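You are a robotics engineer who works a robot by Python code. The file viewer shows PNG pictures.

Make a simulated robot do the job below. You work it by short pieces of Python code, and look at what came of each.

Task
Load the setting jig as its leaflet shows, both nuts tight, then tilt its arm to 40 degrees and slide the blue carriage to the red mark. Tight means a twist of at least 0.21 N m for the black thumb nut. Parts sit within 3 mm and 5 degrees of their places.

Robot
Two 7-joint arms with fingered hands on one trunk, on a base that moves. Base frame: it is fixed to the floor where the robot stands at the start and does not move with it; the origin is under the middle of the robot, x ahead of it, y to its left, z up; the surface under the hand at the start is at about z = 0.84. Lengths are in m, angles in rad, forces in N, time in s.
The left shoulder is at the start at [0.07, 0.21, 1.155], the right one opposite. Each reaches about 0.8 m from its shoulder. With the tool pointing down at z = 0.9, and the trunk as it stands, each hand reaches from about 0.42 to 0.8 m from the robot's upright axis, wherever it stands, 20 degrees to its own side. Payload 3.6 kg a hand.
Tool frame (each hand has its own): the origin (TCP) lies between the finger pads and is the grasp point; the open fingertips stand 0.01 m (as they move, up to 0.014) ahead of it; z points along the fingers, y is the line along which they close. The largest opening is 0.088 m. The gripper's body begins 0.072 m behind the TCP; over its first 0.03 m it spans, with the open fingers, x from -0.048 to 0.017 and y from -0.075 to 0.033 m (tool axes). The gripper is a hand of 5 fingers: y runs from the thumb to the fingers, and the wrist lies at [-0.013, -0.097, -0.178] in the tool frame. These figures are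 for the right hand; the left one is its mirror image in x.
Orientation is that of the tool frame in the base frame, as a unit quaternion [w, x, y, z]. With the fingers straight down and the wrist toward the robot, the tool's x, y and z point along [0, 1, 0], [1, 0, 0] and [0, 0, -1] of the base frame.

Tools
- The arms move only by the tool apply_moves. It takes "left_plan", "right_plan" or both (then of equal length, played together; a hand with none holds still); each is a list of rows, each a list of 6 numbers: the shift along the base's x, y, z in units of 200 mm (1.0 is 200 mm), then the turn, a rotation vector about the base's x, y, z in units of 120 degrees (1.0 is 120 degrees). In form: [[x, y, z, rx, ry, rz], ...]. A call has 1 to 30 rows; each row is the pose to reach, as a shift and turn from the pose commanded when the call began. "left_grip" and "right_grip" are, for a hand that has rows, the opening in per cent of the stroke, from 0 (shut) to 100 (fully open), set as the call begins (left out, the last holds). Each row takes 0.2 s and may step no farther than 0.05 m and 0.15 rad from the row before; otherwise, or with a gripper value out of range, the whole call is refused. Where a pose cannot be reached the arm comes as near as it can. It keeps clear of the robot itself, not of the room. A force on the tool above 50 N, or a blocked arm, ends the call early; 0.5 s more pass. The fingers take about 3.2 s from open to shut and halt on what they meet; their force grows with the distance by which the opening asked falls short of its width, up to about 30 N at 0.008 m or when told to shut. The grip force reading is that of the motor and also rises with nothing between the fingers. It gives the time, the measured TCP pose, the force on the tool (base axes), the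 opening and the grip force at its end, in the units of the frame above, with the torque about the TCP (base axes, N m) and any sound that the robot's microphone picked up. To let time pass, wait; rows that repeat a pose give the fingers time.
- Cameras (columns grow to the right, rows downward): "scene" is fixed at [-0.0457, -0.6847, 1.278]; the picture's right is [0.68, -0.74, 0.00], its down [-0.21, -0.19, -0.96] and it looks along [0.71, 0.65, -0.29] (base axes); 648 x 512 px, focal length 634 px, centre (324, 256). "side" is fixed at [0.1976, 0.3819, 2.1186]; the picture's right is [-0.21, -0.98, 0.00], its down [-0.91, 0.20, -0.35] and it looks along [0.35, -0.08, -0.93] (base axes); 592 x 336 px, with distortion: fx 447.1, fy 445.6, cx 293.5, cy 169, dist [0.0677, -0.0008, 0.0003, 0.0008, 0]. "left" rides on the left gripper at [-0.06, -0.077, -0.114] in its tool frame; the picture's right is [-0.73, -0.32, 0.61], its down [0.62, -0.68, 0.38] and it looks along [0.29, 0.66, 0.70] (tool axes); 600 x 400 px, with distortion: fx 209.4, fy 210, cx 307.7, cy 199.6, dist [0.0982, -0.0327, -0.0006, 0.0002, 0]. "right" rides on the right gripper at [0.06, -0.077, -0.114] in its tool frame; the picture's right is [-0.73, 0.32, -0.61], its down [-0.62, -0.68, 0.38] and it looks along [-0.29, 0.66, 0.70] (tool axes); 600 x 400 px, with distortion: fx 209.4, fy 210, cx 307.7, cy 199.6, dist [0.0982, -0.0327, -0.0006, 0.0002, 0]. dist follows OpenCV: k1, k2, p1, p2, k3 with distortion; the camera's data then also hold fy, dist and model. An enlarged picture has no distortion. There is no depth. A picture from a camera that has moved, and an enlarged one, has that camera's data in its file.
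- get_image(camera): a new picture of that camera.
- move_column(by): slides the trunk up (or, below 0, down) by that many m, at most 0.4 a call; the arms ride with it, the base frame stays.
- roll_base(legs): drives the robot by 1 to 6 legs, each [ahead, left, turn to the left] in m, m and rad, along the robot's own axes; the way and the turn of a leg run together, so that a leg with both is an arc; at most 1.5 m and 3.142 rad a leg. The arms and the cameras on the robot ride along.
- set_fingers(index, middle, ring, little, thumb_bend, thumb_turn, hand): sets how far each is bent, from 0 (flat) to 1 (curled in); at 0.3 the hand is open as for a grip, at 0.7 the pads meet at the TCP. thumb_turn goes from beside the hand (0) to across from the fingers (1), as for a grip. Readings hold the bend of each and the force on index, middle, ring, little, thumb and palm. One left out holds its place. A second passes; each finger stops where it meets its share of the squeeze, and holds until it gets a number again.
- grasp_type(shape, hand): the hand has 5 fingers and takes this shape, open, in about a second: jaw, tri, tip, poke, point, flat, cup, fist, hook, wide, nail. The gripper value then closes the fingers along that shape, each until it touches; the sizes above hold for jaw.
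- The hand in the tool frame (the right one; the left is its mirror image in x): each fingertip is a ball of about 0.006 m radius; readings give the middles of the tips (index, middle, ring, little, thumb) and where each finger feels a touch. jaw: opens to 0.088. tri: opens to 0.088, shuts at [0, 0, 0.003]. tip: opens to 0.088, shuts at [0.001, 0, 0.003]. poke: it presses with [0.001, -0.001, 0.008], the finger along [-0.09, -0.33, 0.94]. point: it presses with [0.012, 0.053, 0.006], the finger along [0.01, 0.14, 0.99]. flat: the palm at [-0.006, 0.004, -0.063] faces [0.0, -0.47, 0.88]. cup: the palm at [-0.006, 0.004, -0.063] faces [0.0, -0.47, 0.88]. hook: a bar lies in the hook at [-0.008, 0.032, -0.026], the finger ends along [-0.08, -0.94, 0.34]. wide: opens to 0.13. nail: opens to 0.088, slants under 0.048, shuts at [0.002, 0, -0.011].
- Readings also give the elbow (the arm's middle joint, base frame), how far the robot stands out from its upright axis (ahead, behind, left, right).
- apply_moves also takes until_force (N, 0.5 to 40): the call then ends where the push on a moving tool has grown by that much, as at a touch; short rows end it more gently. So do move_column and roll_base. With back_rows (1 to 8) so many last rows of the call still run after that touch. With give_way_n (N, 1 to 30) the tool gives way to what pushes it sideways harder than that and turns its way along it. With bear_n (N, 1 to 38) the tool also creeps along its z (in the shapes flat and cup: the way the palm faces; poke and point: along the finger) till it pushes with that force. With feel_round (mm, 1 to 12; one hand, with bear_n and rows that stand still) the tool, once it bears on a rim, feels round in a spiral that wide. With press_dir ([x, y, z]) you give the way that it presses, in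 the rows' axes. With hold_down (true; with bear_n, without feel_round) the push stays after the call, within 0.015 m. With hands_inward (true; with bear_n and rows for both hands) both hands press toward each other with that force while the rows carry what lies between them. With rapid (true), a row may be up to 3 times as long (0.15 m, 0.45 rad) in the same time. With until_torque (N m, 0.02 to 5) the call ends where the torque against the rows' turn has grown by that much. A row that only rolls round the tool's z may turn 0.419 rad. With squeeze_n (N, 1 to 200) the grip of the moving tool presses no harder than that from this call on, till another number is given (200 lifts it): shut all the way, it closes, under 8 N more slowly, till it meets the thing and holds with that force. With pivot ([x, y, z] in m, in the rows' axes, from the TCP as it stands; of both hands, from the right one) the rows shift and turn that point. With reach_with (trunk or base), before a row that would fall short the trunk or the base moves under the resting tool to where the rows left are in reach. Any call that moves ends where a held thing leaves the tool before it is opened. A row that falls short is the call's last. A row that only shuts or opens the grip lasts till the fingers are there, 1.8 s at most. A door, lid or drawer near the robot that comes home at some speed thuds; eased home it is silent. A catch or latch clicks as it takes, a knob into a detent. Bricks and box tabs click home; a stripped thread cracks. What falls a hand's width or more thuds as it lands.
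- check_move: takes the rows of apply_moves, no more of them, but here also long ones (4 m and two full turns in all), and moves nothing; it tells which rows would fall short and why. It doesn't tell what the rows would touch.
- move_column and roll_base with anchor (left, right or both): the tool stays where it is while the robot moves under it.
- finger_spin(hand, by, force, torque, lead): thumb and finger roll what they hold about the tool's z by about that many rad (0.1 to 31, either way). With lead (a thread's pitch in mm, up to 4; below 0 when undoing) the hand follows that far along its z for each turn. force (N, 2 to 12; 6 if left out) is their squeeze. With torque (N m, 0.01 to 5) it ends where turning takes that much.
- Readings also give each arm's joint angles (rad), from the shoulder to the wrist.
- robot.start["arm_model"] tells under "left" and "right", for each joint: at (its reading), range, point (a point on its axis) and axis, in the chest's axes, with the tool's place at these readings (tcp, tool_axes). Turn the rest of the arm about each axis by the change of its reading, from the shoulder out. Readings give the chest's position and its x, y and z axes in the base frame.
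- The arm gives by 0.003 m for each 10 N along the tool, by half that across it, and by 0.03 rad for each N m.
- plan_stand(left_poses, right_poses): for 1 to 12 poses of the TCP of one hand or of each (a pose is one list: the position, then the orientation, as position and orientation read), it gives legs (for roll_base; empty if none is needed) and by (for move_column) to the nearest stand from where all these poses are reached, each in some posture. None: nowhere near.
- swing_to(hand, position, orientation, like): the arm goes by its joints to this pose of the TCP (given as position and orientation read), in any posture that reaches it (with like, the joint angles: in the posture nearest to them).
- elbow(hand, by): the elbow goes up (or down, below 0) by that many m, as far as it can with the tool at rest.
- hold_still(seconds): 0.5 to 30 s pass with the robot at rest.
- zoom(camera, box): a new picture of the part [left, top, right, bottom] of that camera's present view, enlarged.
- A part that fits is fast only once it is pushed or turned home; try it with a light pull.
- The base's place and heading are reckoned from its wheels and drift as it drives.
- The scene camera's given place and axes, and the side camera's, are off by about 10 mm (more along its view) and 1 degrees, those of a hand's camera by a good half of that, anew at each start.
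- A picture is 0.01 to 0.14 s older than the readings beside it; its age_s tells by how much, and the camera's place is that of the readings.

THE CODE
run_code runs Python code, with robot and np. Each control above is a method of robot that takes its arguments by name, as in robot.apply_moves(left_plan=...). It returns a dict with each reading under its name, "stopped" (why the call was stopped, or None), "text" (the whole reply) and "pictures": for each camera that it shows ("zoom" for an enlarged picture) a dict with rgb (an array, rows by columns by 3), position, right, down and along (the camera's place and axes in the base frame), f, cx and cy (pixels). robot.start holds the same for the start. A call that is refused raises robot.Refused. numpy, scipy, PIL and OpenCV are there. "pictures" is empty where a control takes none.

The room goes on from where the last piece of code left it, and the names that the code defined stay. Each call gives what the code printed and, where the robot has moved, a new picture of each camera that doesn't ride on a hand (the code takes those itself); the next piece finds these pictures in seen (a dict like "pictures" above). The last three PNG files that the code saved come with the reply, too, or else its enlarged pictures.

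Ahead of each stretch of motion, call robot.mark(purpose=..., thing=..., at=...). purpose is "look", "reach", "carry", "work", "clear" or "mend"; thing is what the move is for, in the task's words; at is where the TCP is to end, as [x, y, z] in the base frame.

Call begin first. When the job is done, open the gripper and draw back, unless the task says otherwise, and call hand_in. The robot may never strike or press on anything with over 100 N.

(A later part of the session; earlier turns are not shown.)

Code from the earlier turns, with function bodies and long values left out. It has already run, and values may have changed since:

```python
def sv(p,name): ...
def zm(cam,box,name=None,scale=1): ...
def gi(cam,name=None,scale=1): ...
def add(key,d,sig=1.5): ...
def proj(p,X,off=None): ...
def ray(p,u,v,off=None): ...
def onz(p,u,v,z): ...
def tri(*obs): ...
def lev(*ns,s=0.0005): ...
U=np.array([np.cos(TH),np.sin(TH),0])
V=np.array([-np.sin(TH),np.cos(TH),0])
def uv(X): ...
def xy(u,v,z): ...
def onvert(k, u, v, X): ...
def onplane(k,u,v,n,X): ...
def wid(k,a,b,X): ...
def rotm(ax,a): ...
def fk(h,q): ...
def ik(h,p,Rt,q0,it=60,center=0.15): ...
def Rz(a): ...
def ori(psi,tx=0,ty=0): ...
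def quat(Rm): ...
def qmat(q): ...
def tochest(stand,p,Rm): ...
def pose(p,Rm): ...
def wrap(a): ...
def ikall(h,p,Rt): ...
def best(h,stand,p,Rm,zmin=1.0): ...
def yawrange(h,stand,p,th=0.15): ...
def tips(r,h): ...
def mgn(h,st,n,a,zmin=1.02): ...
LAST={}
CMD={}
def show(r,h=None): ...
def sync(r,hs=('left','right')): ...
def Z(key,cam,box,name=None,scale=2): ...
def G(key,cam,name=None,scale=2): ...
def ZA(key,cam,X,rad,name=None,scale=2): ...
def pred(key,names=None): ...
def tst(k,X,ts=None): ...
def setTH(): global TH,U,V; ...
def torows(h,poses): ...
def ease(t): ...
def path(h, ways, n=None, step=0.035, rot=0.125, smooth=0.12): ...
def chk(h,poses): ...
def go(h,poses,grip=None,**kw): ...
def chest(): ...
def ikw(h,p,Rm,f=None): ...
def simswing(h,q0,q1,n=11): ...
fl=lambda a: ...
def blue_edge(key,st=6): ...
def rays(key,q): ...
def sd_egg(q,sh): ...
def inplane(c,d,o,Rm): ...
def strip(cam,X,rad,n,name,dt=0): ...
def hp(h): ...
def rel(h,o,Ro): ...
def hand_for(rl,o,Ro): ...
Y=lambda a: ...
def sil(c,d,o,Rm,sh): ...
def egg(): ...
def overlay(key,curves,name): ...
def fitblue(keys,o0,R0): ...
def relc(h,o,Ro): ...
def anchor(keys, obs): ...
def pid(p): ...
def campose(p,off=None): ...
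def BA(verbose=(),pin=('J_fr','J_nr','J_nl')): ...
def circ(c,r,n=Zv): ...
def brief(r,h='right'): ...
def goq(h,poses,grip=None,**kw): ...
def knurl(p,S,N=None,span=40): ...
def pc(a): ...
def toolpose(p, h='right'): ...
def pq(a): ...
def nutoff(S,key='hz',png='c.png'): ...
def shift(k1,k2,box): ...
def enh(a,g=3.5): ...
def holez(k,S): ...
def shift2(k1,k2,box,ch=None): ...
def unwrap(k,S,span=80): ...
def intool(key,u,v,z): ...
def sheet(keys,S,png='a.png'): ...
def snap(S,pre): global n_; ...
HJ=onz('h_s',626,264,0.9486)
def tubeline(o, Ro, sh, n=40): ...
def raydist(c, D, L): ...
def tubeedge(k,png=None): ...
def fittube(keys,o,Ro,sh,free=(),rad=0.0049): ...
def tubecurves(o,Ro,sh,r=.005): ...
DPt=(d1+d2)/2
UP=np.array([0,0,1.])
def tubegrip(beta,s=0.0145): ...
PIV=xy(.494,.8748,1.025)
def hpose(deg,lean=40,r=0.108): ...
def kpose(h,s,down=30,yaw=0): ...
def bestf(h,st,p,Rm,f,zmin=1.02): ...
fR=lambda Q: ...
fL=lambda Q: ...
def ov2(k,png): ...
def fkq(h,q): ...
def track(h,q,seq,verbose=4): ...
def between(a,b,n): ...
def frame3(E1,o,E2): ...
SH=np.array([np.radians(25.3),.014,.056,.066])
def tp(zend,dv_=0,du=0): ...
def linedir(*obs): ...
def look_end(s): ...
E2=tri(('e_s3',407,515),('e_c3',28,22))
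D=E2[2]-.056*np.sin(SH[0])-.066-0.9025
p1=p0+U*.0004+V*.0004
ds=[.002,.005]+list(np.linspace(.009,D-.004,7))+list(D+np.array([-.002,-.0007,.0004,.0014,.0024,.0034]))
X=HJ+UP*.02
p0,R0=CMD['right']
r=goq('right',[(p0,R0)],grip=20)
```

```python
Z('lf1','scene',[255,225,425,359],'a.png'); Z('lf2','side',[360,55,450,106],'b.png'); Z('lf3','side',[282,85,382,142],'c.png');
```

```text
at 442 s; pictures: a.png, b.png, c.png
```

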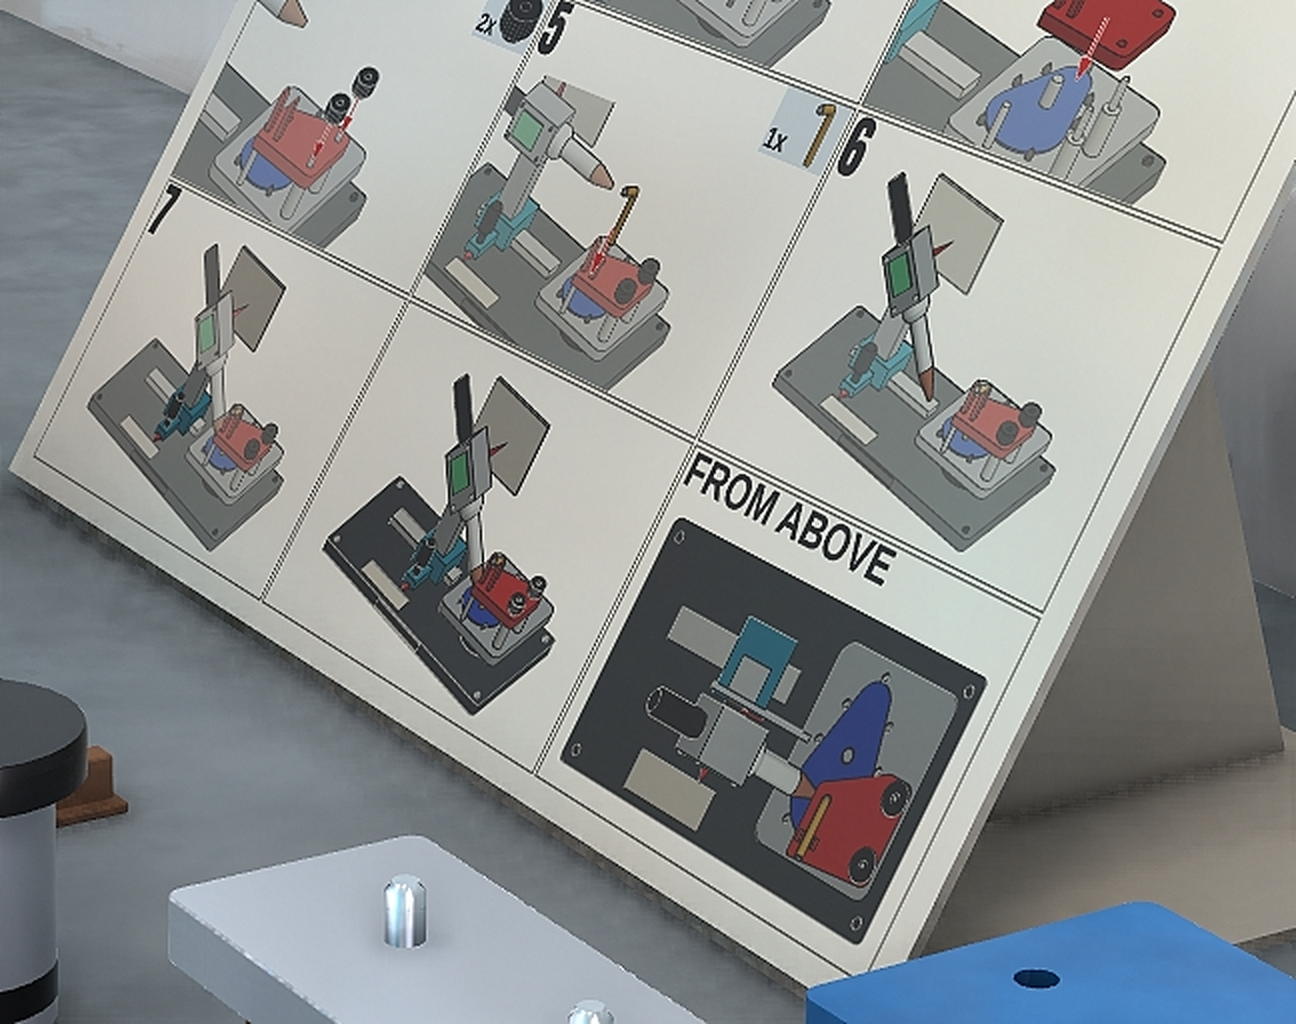

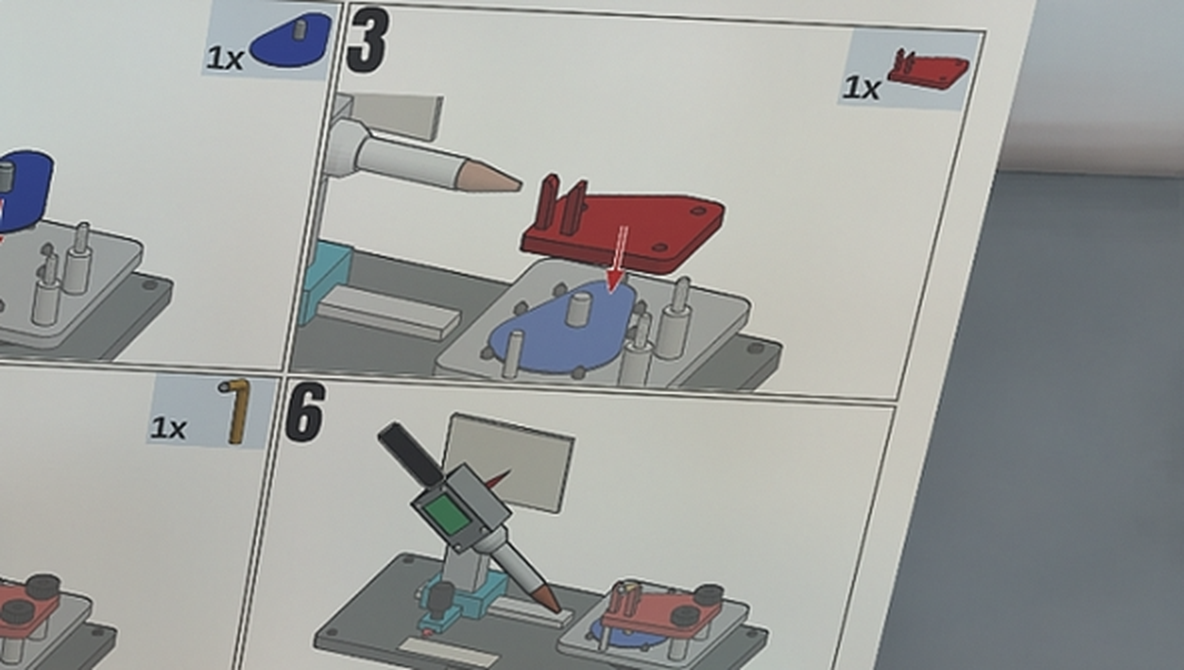

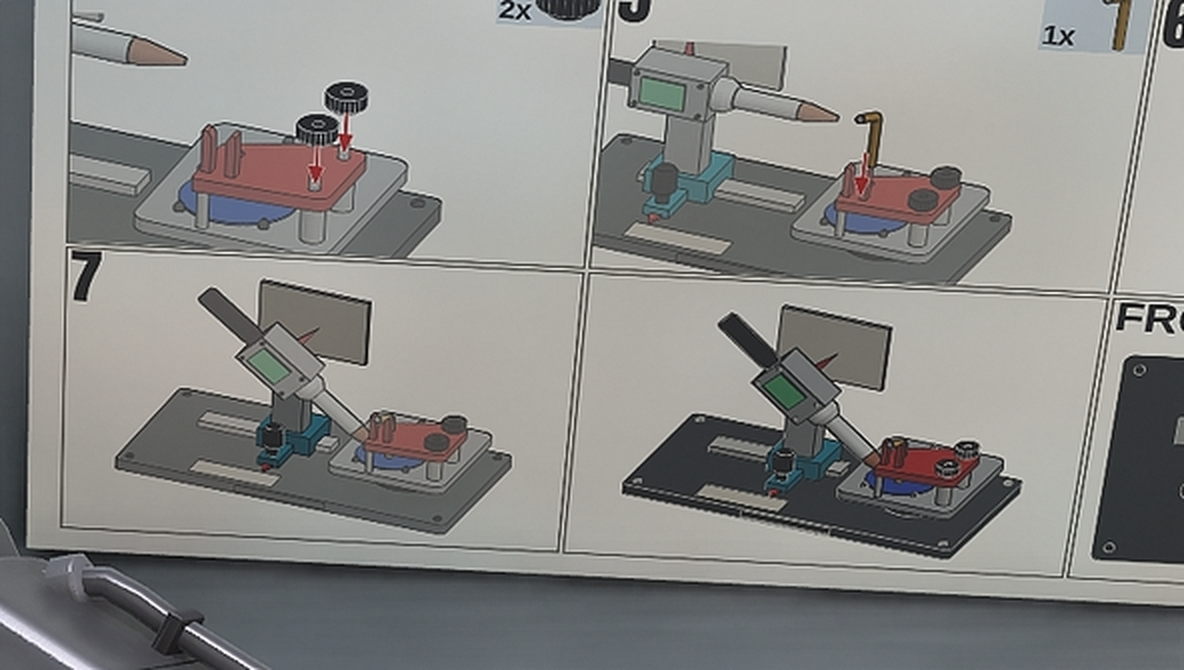

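```python
LEAN=35; offL=V*.0018
ph,Rh=hpose(0,LEAN); p0,R0=CMD['right']
pr_=[(p0-R0[:,2]*d,R0) for d in(.004,.012,.024,.038)]; sv=CMD['right']; CMD['right']=pr_[-1]
pr_+=path('right',[(xy(.49,.60,1.05),R0),(xy(.44,.48,1.09),ori(72))],n=11); CMD['right']=sv
pl_=path('left',[(ph+offL-Rh[:,2]*.075-V*.01,Rh),(ph+offL-Rh[:,2]*.03,Rh)],n=15)
t=robot.check_move(right_plan=torows('right',pr_),left_plan=torows('left',pl_))['text']; print(t)
t2=robot.check_move(left_plan=torows('left',pl_+[hpose(a_,LEAN) for a_ in range(0,45,8)]))['text']; print(t2)
if 'every row' in t and 'every row' in t2:
    robot.mark(purpose='reach',thing="the jig's arm (black handle)",at=fl(ph))
    r=robot.grasp_type(shape='tri',hand='left')
    r=robot.apply_moves(right_plan=torows('right',pr_),left_plan=torows('left',pl_),left_grip=50); show(r,'left'); show(r,'right')
    if r['stopped']: sync(r)
    else: CMD['left']=pl_[-1]; CMD['right']=pr_[-1]
    print(uv(np.array(r['left_position'])-CMD['left'][0]))
    ZA('a_s','side',ph-V*.03,.07,'a.png'); G('a_l','left','b.png'); ZA('a_c','scene',ph-V*.05,.11,'c.png')
    for k in('a_s','a_l','a_c'): print(k,proj(k,tips(LAST,'left')[[0,1,4]]).round().tolist(),proj(k,np.array([PIV+V*.134,PIV+V*.108,PIV+V*.052])).round().tolist())
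```

```text
every row is in reach
left fingertips at the last pose, as now bent (base frame): [[0.759, 0.81, 1.079], [0.764, 0.823, 1.08], [0.767, 0.837, 1.082], [0.76, 0.853, 1.096], [0.676, 0.838, 1.019]]
right fingertips at the last pose, as now bent (base frame): [[0.553, 0.363, 1.085], [0.565, 0.355, 1.086], [0.565, 0.331, 1.137], [0.572, 0.324, 1.142], [0.542, 0.333, 1.086]]
every row is in reach
left fingertips at the last pose, as now bent (base frame): [[0.764, 0.762, 1.113], [0.768, 0.771, 1.123], [0.769, 0.78, 1.134], [0.759, 0.785, 1.153], [0.69, 0.825, 1.071]]
t 446.4 stopped: None
left uvz [0.4738 0.986  1.0498] psi -0.1 z [ 0.572  -0.0028 -0.8202] F [ 0.  -0.8  0.4] T [-0.    0.01  0.03] gap 0.0442 gf 0.1 [0.1, 0.0, 0.0, 0.0, 0.1, 0.0]
  q [1.731, 1.22, -1.813, 1.904, 0.541, -0.452, 1.138]
  | left joints allow a turn about the tool's z of: [0.349, -2.618]
  | right joints allow a turn about the tool's z of: [2.269, -1.047]
t 446.4 stopped: None
right uvz [0.4391 0.4807 1.0885] psi 71.7 z [ 0.0021  0.0019 -1.    ] F [0.6 0.6 0.1] T [0.01 0.02 0.04] gap 0.0161 gf 0.1 [0.0, 0.0, 0.1, 0.0, 0.0, 0.1]
  q [1.986, 1.211, -1.689, 2.021, 1.93, -1.11, -0.183]
  | left joints allow a turn about the tool's z of: [0.349, -2.618]
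  | right joints allow a turn about the tool's z of: [2.269, -1.047]
[-0.0019  0.0014 -0.0014]
a_s [[392.0, 239.0], [321.0, 239.0], [378.0, 503.0]] [[325.0, 324.0], [448.0, 329.0], [711.0, 339.0]]
a_l [[628.0, 421.0], [601.0, 443.0], [673.0, 568.0]] [[635.0, 533.0], [684.0, 498.0], [806.0, 412.0]]
a_c [[610.0, 316.0], [591.0, 307.0], [399.0, 472.0]] [[570.0, 469.0], [597.0, 485.0], [659.0, 522.0]]
at 446 s; pictures: scene, side, a.png, b.png, c.png
```

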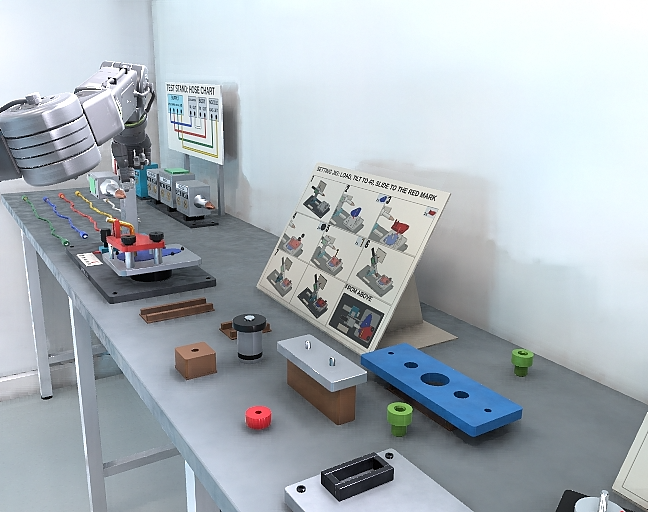

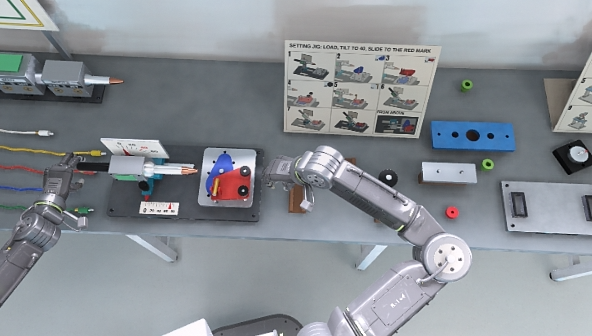

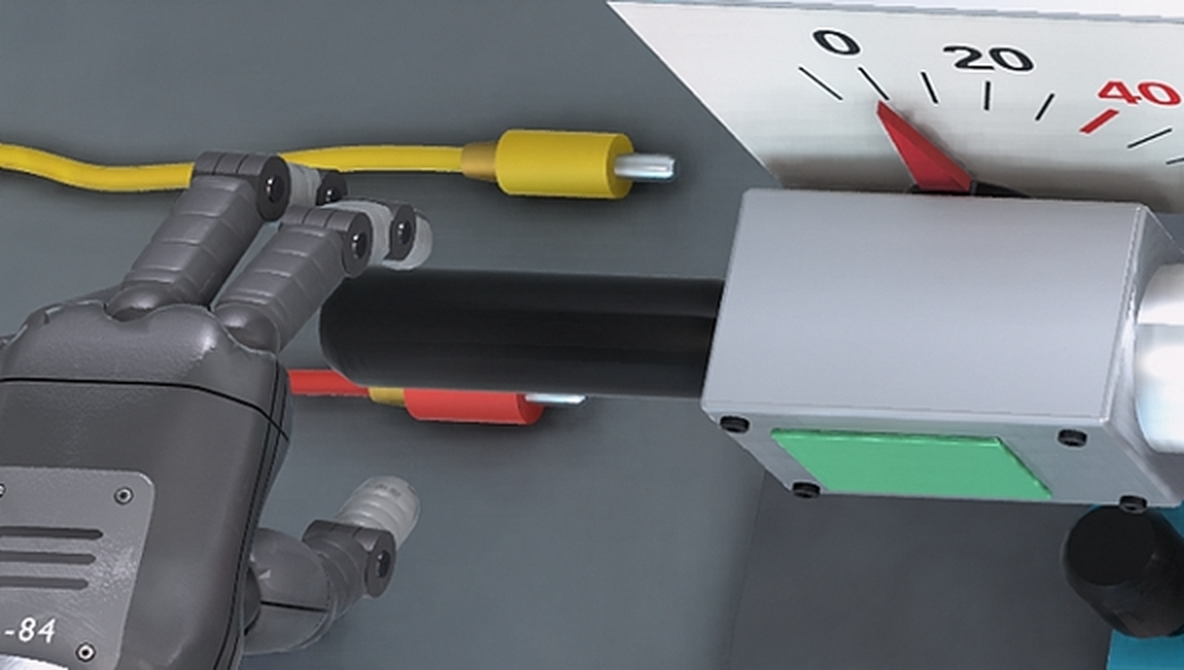

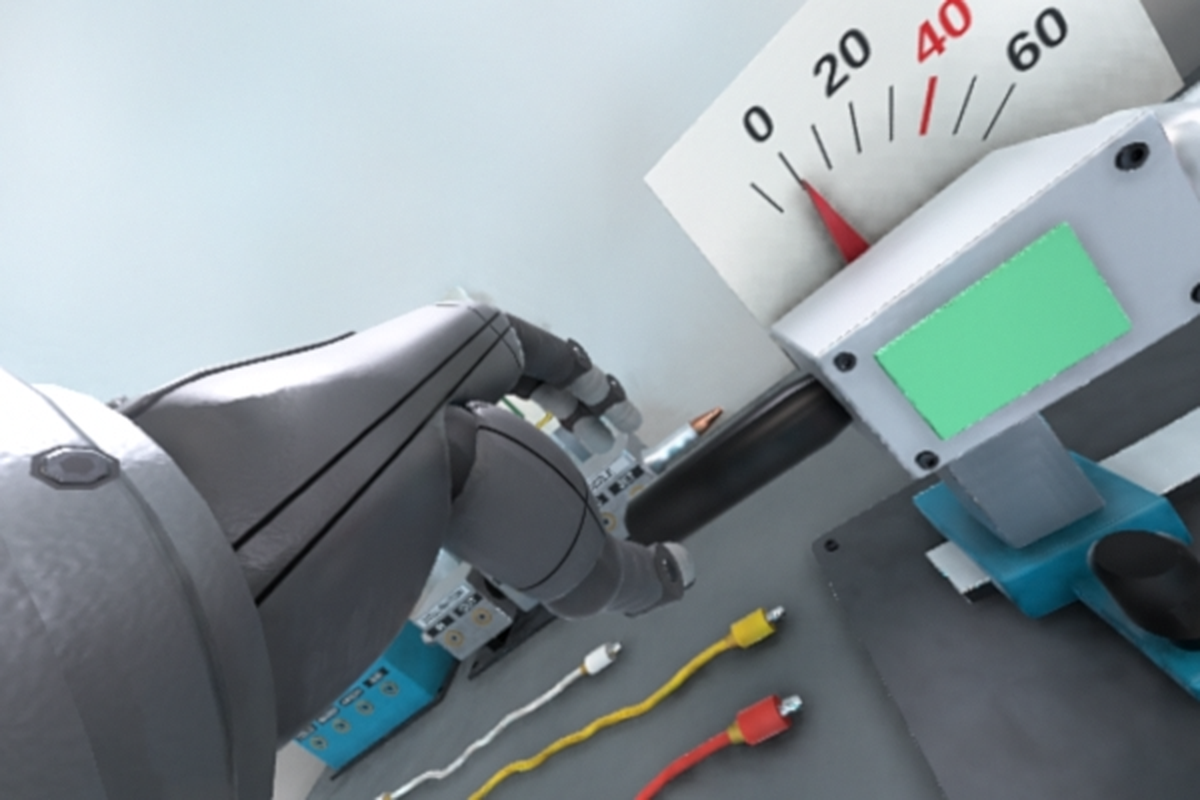

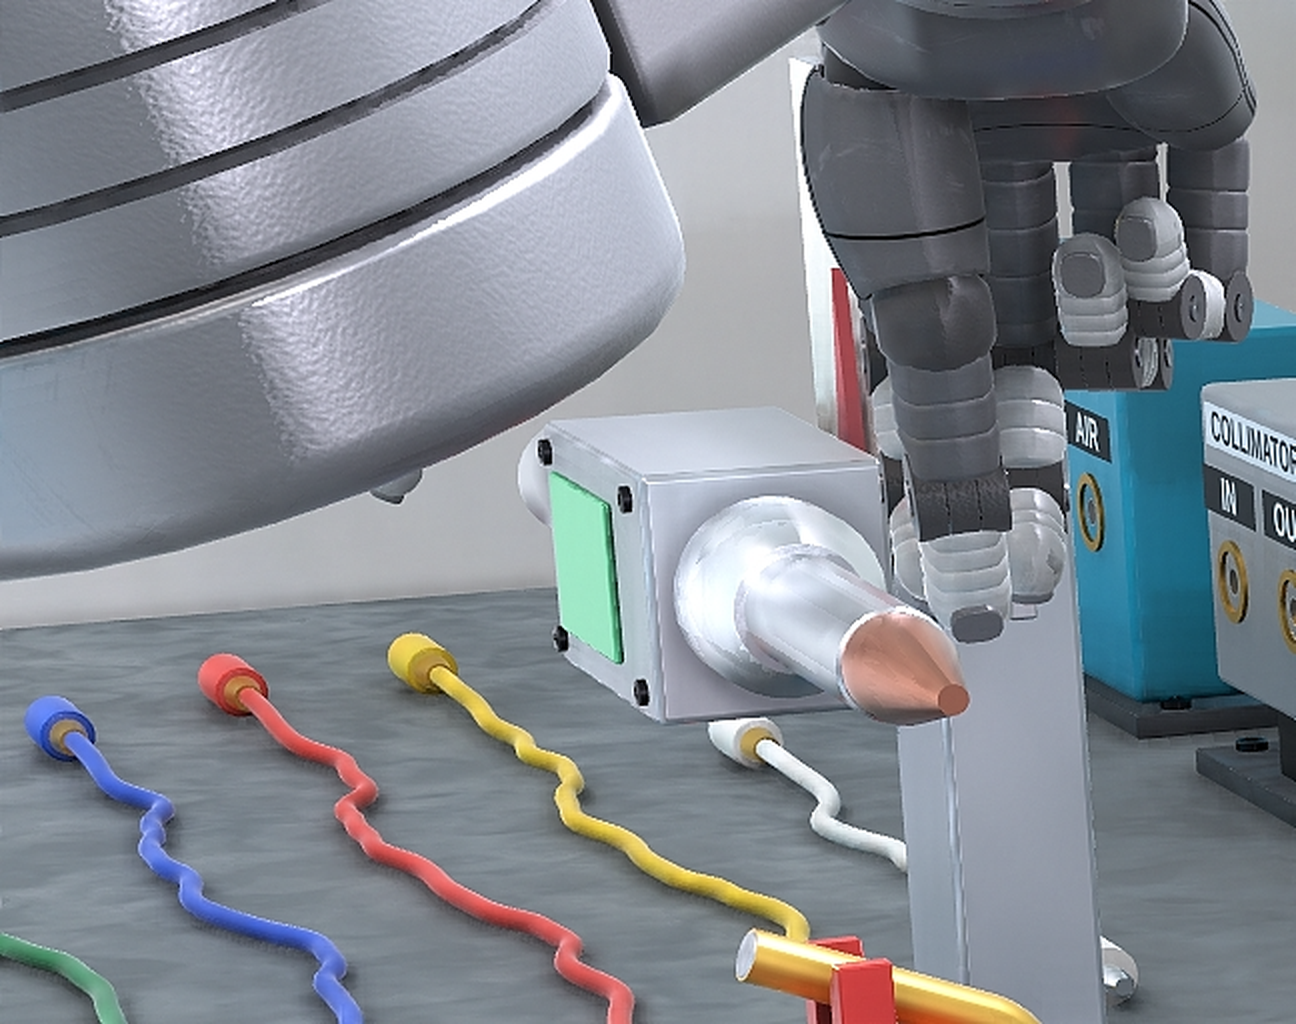

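```python
offL=U*.0022+V*.001+UP*.001
def hp(deg):
    p,Rm=hpose(deg,LEAN); return p+offL+Rm[:,2]*.0015,Rm
p1,R1_=hp(0)
r=go('left',[(p1-Rh[:,2]*d,Rh) for d in(.024,.013,.004,0)],grip=44)
r=goq('left',[(p1,Rh)]*10,grip=0,squeeze_n=19); print(r['left_fingertips'],r['left_finger_gap'],r['left_finger_force'])
ZA('a_s','side',ph-V*.05,.08,'a.png'); ZA('a_l','left',ph,.05,'b.png');
```

```text
t 447.8 stopped: None
left uvz [0.4962 0.9836 1.0257] psi -0.1 z [ 0.572  -0.0028 -0.8202] F [ 0.5 -0.5 -0.1] T [-0.03  0.01 -0.01] gap 0.0385 gf 0.0 [0.0, 0.0, 0.1, 0.0, 0.0, 0.0]
  q [1.627, 1.15, -1.768, 1.817, 0.433, -0.424, 1.218]
  | left joints allow a turn about the tool's z of: [0.524, -2.793]
  err mm [ 0.3 -0.2 -0.7]
t 451.5 psi -0.3 F [ 0.5 -2.2  1.1] T [0.03, 0.01, -0.03] [10.3, 7.8, 0.1, 0.1, 18.6, 0.1] [[-6.6, 10.7, 4.5], [8.4, 11.9, 1.8], None, None, [0.1, -12.5, 2.5]]  []
[[-0.0074, 0.0143, 0.0037], [0.0076, 0.0147, 0.0034], [0.0207, -0.0052, -0.055], [0.0321, -0.0051, -0.0601], [0.0006, -0.0173, 0.0022]] 0.0163 19.2
at 452 s; pictures: scene, side, a.png, b.png
```

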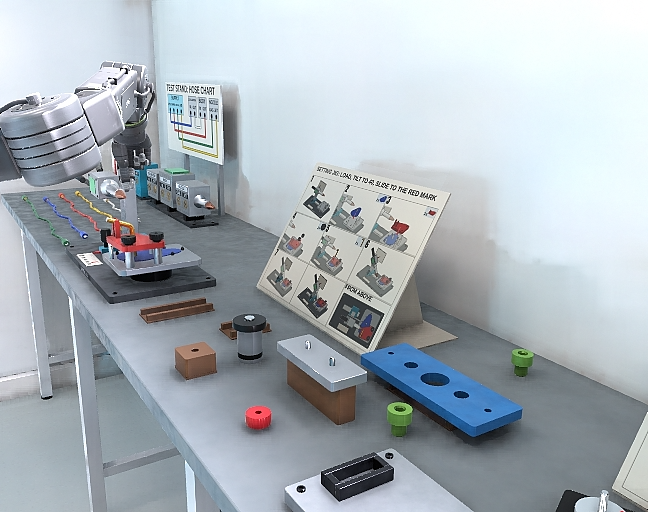

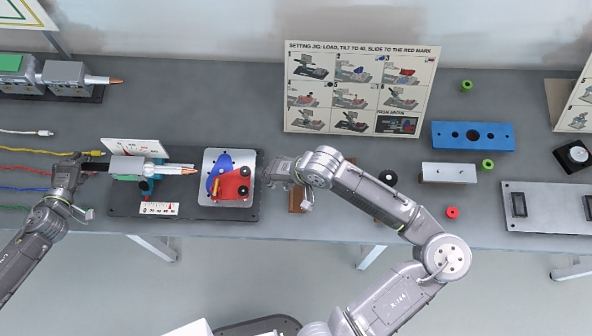

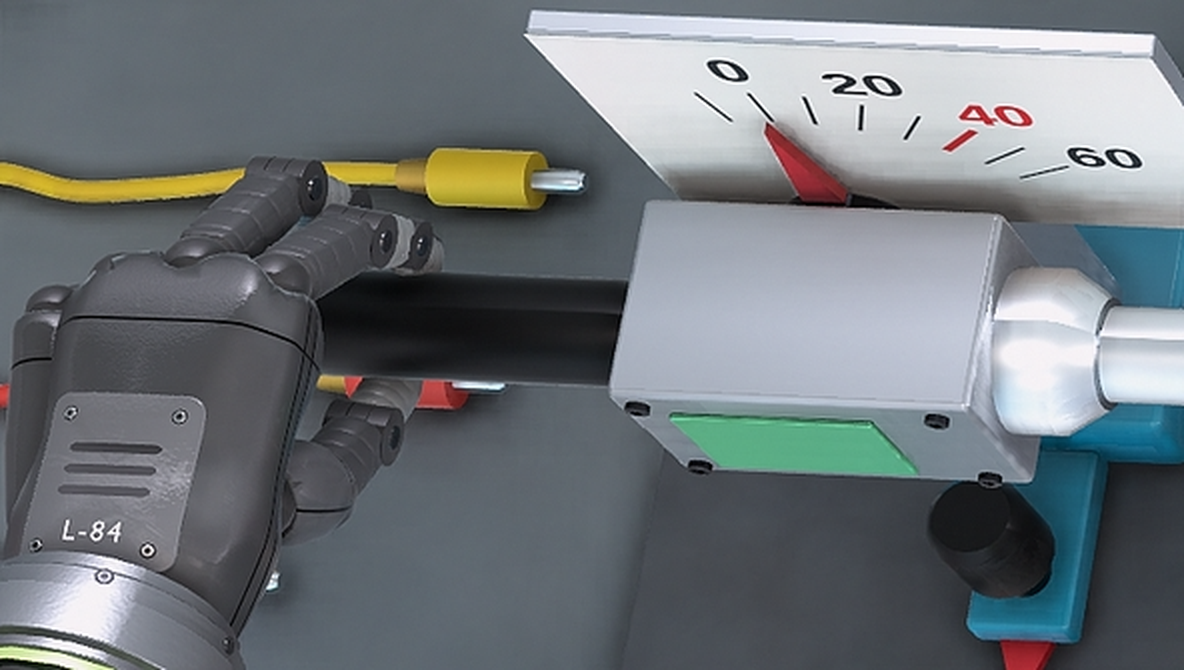

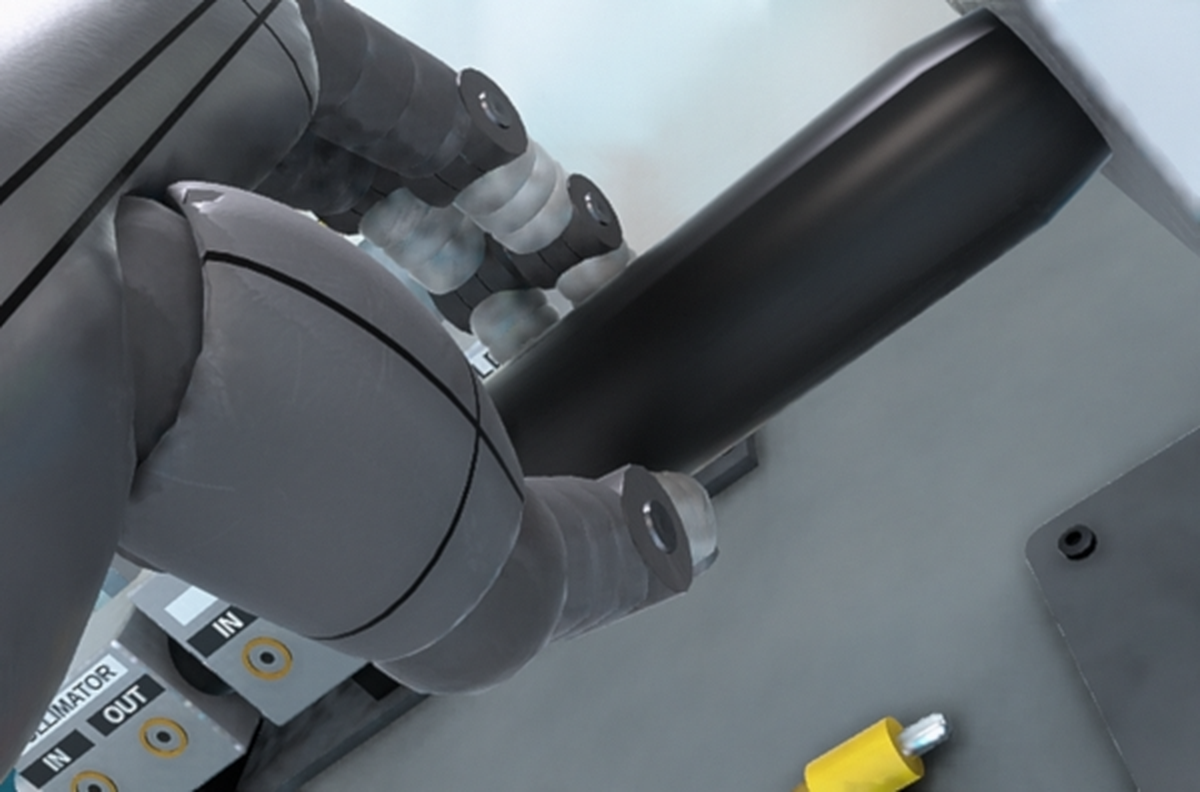

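```python
robot.mark(purpose='work',thing="the jig's arm: tilt to 40 degrees",at=fl(hp(40)[0]))
angs=[1,2.8]+list(np.linspace(5,34.5,13))+[36.2,37]
r=goq('left',[hp(a_) for a_ in angs],until_force=15); print(r['text'][:r['text'].find('right_position')])
def look_arm(s):
    ZA('d_s'+s,'side',xy(.5,.84,1.03),.09,'a.png'); ZA('d_z'+s,'side',xy(.524,.84,1.07),.025,'b.png'); G('d_l'+s,'left','c.png')
look_arm('1')
```

```text
t 455.6 psi -22.9 F [ 2.5 -2.4 -2.8] T [-0.01, 0.02, 0.02] [10.5, 9.0, 0.1, 0.0, 17.1, 0.1] [[-8.4, 10.9, 2.9], [6.3, 11.9, 1.9], None, None, [0.2, -12.7, 1.7]]  ['heard: click, click, click']
time: 455.6
left_position: [0.7322, 0.7995, 1.0902]
left_orientation: [0.045, 0.777, 0.473, 0.414]
left_contact_force: [1.8, -3.0, -2.8]
left_wrist_torque: [-0.01, 0.02, 0.02]
left_finger_gap: 0.0155
left_finger_force: 18.8
left_shape: tri
left_bend: [0.61, 0.62, 1.0, 1.0, 0.6, 1.0]
left_finger forces: [10.5, 9.0, 0.1, 0.0, 17.1, 0.1]
left_fingertips: [[-0.0081, 0.0144, 0.0038], [0.0061, 0.0148, 0.0033], [0.0214, -0.0041, -0.055], [0.0321, -0.0051, -0.0601], [0.0006, -0.0173, 0.0022]]
left_touch: [[-0.0084, 0.0109, 0.0029], [0.0063, 0.0119, 0.0019], -, -, [0.0002, -0.0127, 0.0017]]
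left_joint angles: [1.876, 1.037, -1.895, 1.981, 0.346, -0.838, 0.836]
left_elbow: [0.3405, 1.0158, 1.2036]
at 456 s; pictures: scene, side, a.png, b.png, c.png
```

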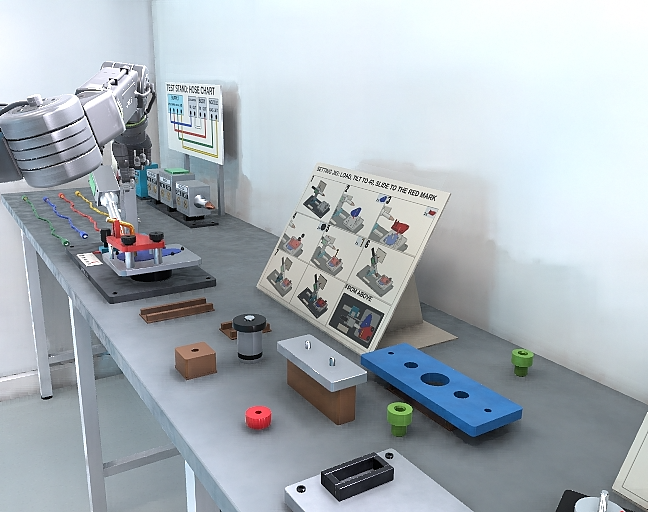

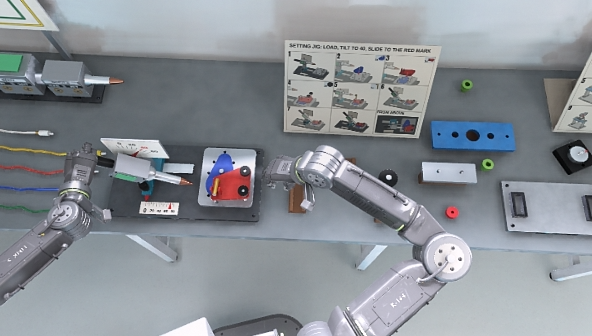

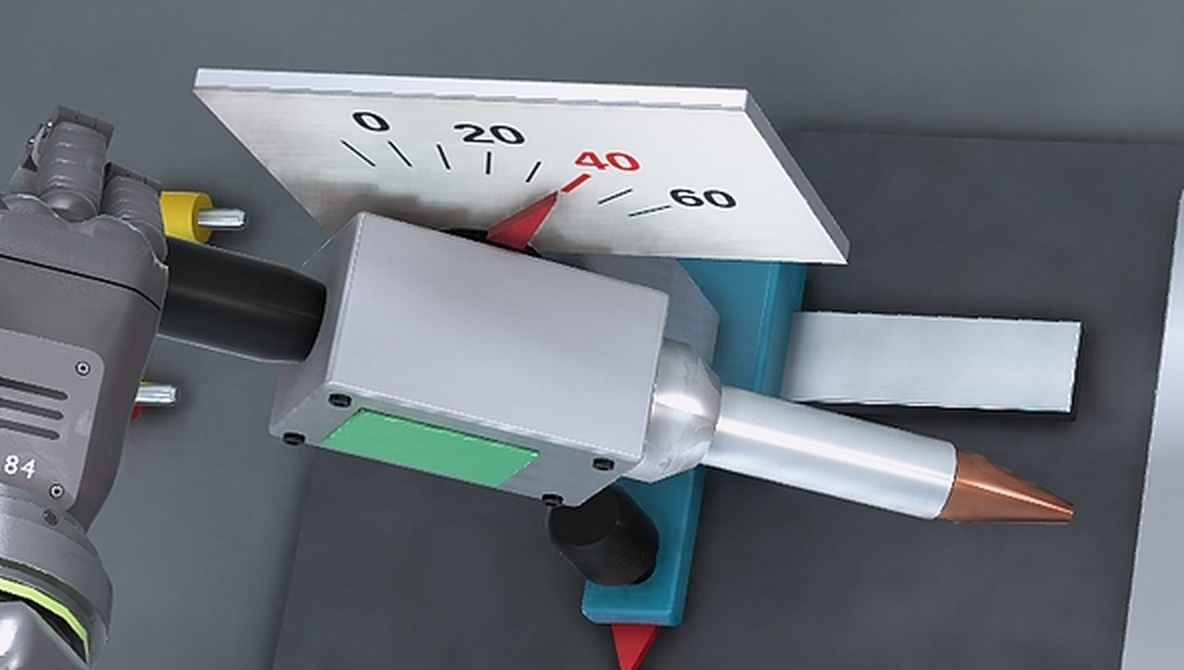

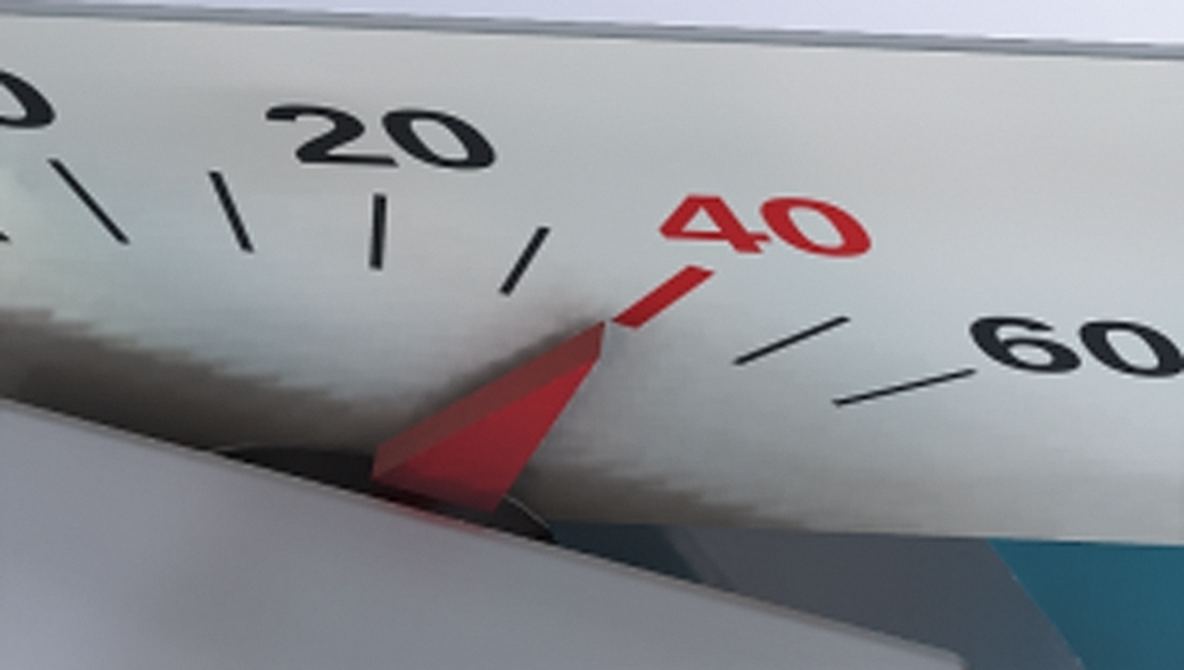

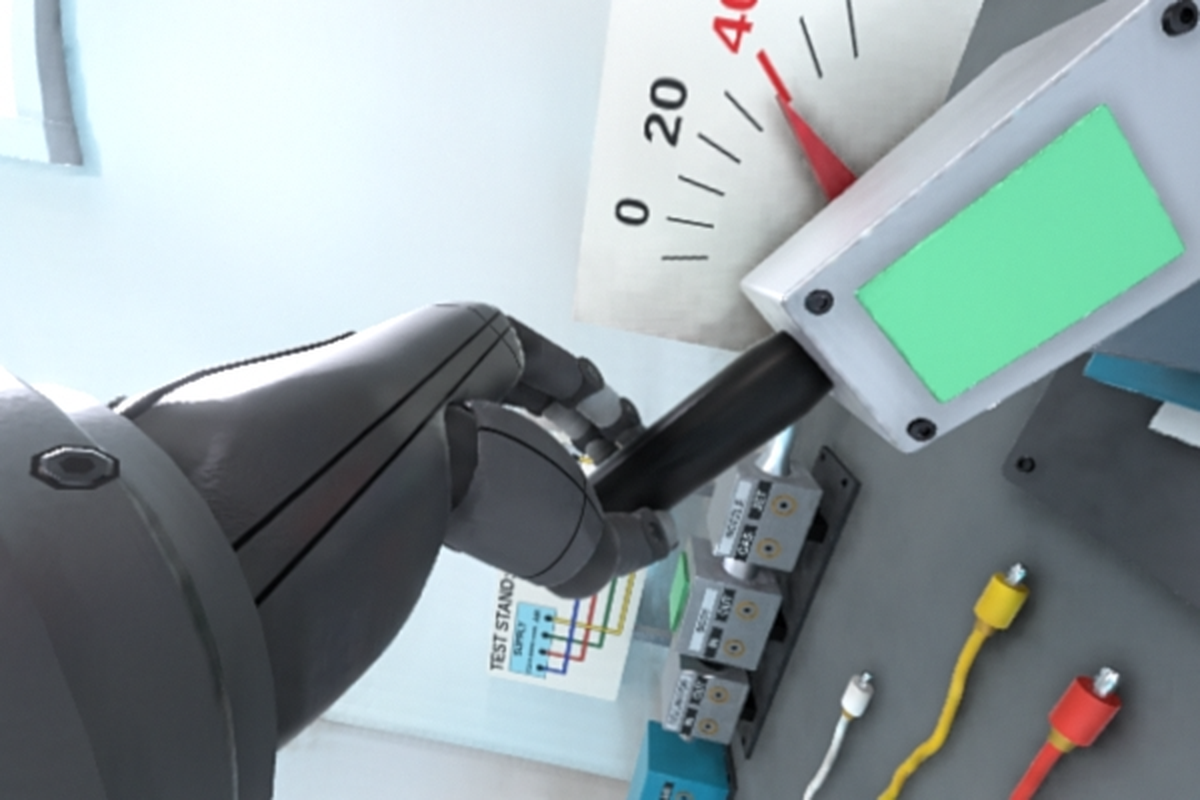

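```python
r=goq('left',[hp(a_) for a_ in(38,39,39.8)],until_force=15)
look_arm('2')
```

```text
t 456.6 psi -23.9 F [ 1.2 -2.8 -3.4] T [-0.05, 0.01, 0.06] [10.0, 8.5, 0.1, 0.0, 17.5, 0.0] [[-8.4, 11.2, 3.5], [5.2, 10.9, 1.9], None, None, [-0.3, -13.1, 2.8]]  ['heard: click']
at 457 s; pictures: scene, side, a.png, b.png, c.png
```

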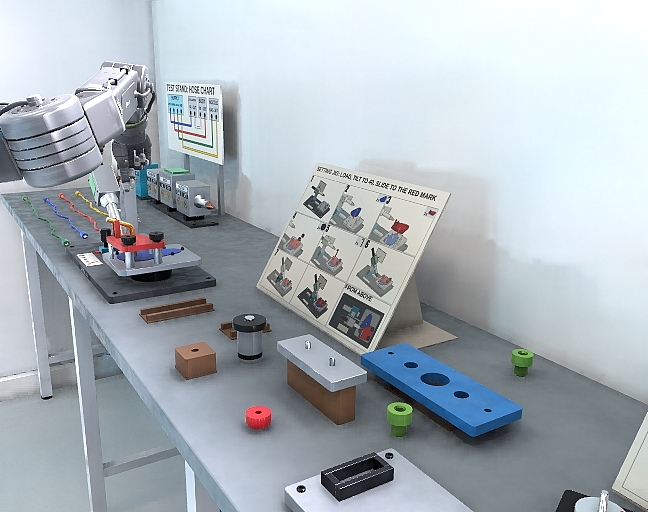

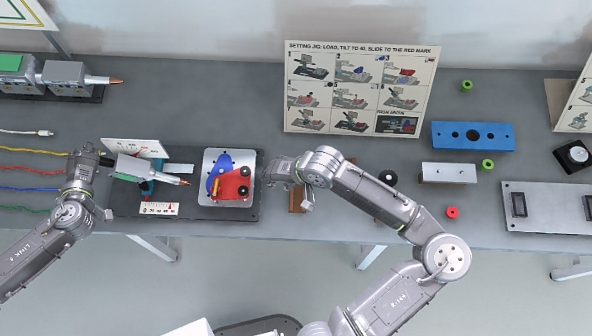

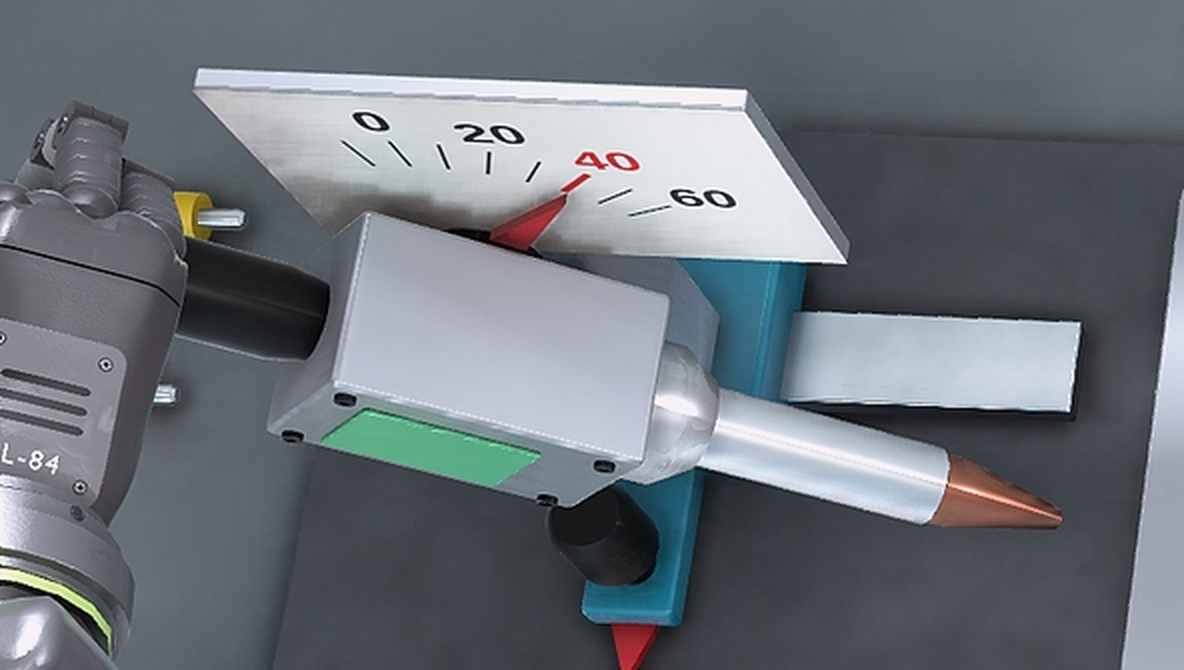

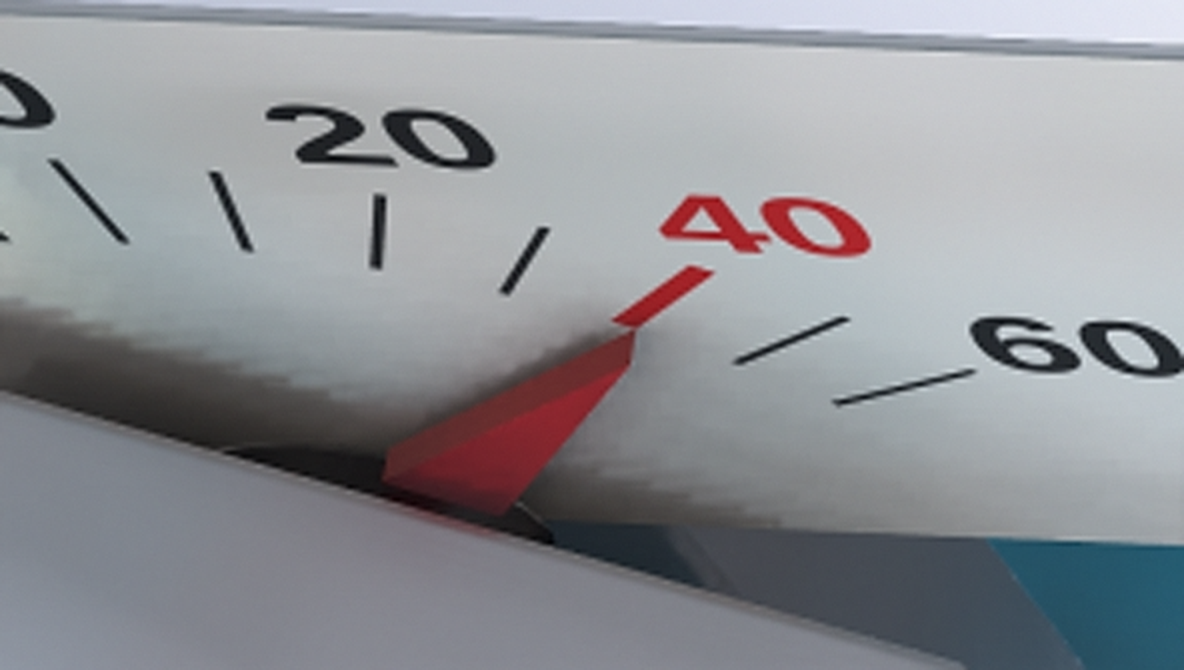

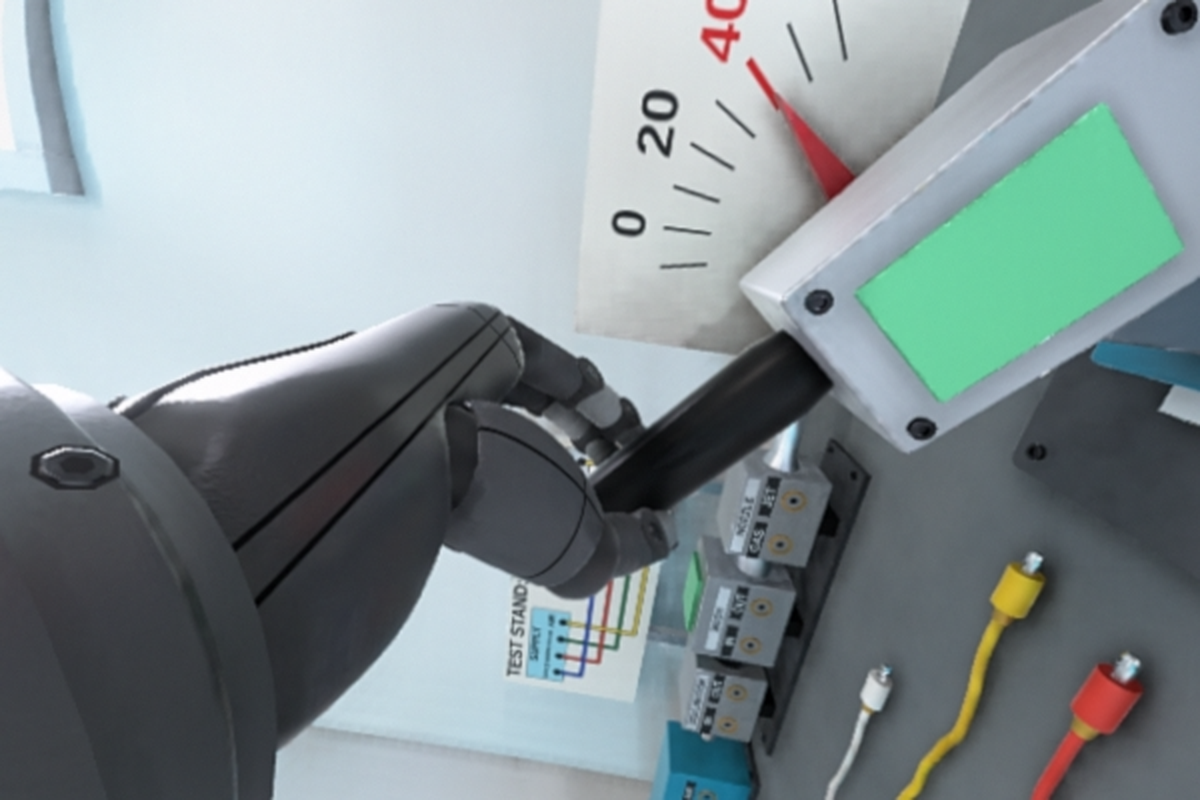

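```python
def angof(X): d=X-PIV; return np.degrees(np.arctan2(-d@V,d[2])),np.hypot(d@V,d[2])
print('nozzle 0',angof(onplane('sj',1055,313,U,PIV)),'1',angof(onplane('d_s1',1072,513,U,PIV)),'2',angof(onplane('d_s2',1060,519,U,PIV)))
N0=onplane('sj',1055,313,U,PIV)
for a_ in(39,40,41,42): print(a_,proj('d_s2',PIV+rotm(U,np.radians(a_))@(N0-PIV)))
for n,q in dict(t0=(126,242),t10=(247,250),t20=(376,268),t30=(505,293),t40=(623,323),t50=(738,362),t60=(837,403)).items(): print(n,np.round(angof(onplane('d_z2',*q,U,DPt)),4))
for g in(0,.0005,.001): print(g,'pointer',np.round(angof(onplane('d_z2',634,330,U,DPt-U*g)),4))
ZA('d_lz','left',PIV+U*.031+rotm(U,np.radians(40))@UP*.056,.02,'a.png');
```

```text
nozzle 0 (np.float64(90.10896507664131), np.float64(0.1763707227587177)) 1 (np.float64(127.32664529185502), np.float64(0.17856738281157275)) 2 (np.float64(129.78238403540058), np.float64(0.1785165804683249))
39 [1056.7079  515.6392]
40 [1051.7942  518.0198]
41 [1046.7334  520.3481]
42 [1041.5275  522.6237]
t0 [0.1597 0.057 ]
t10 [9.7266 0.0571]
t20 [19.6221  0.0569]
t30 [29.629   0.0569]
t40 [39.15   0.057]
t50 [49.3653  0.0567]
t60 [59.207   0.0567]
0 pointer [40.3917  0.0562]
0.0005 pointer [39.9726  0.0574]
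0.001 pointer [39.571   0.0587]
at 457 s; pictures: a.png
```

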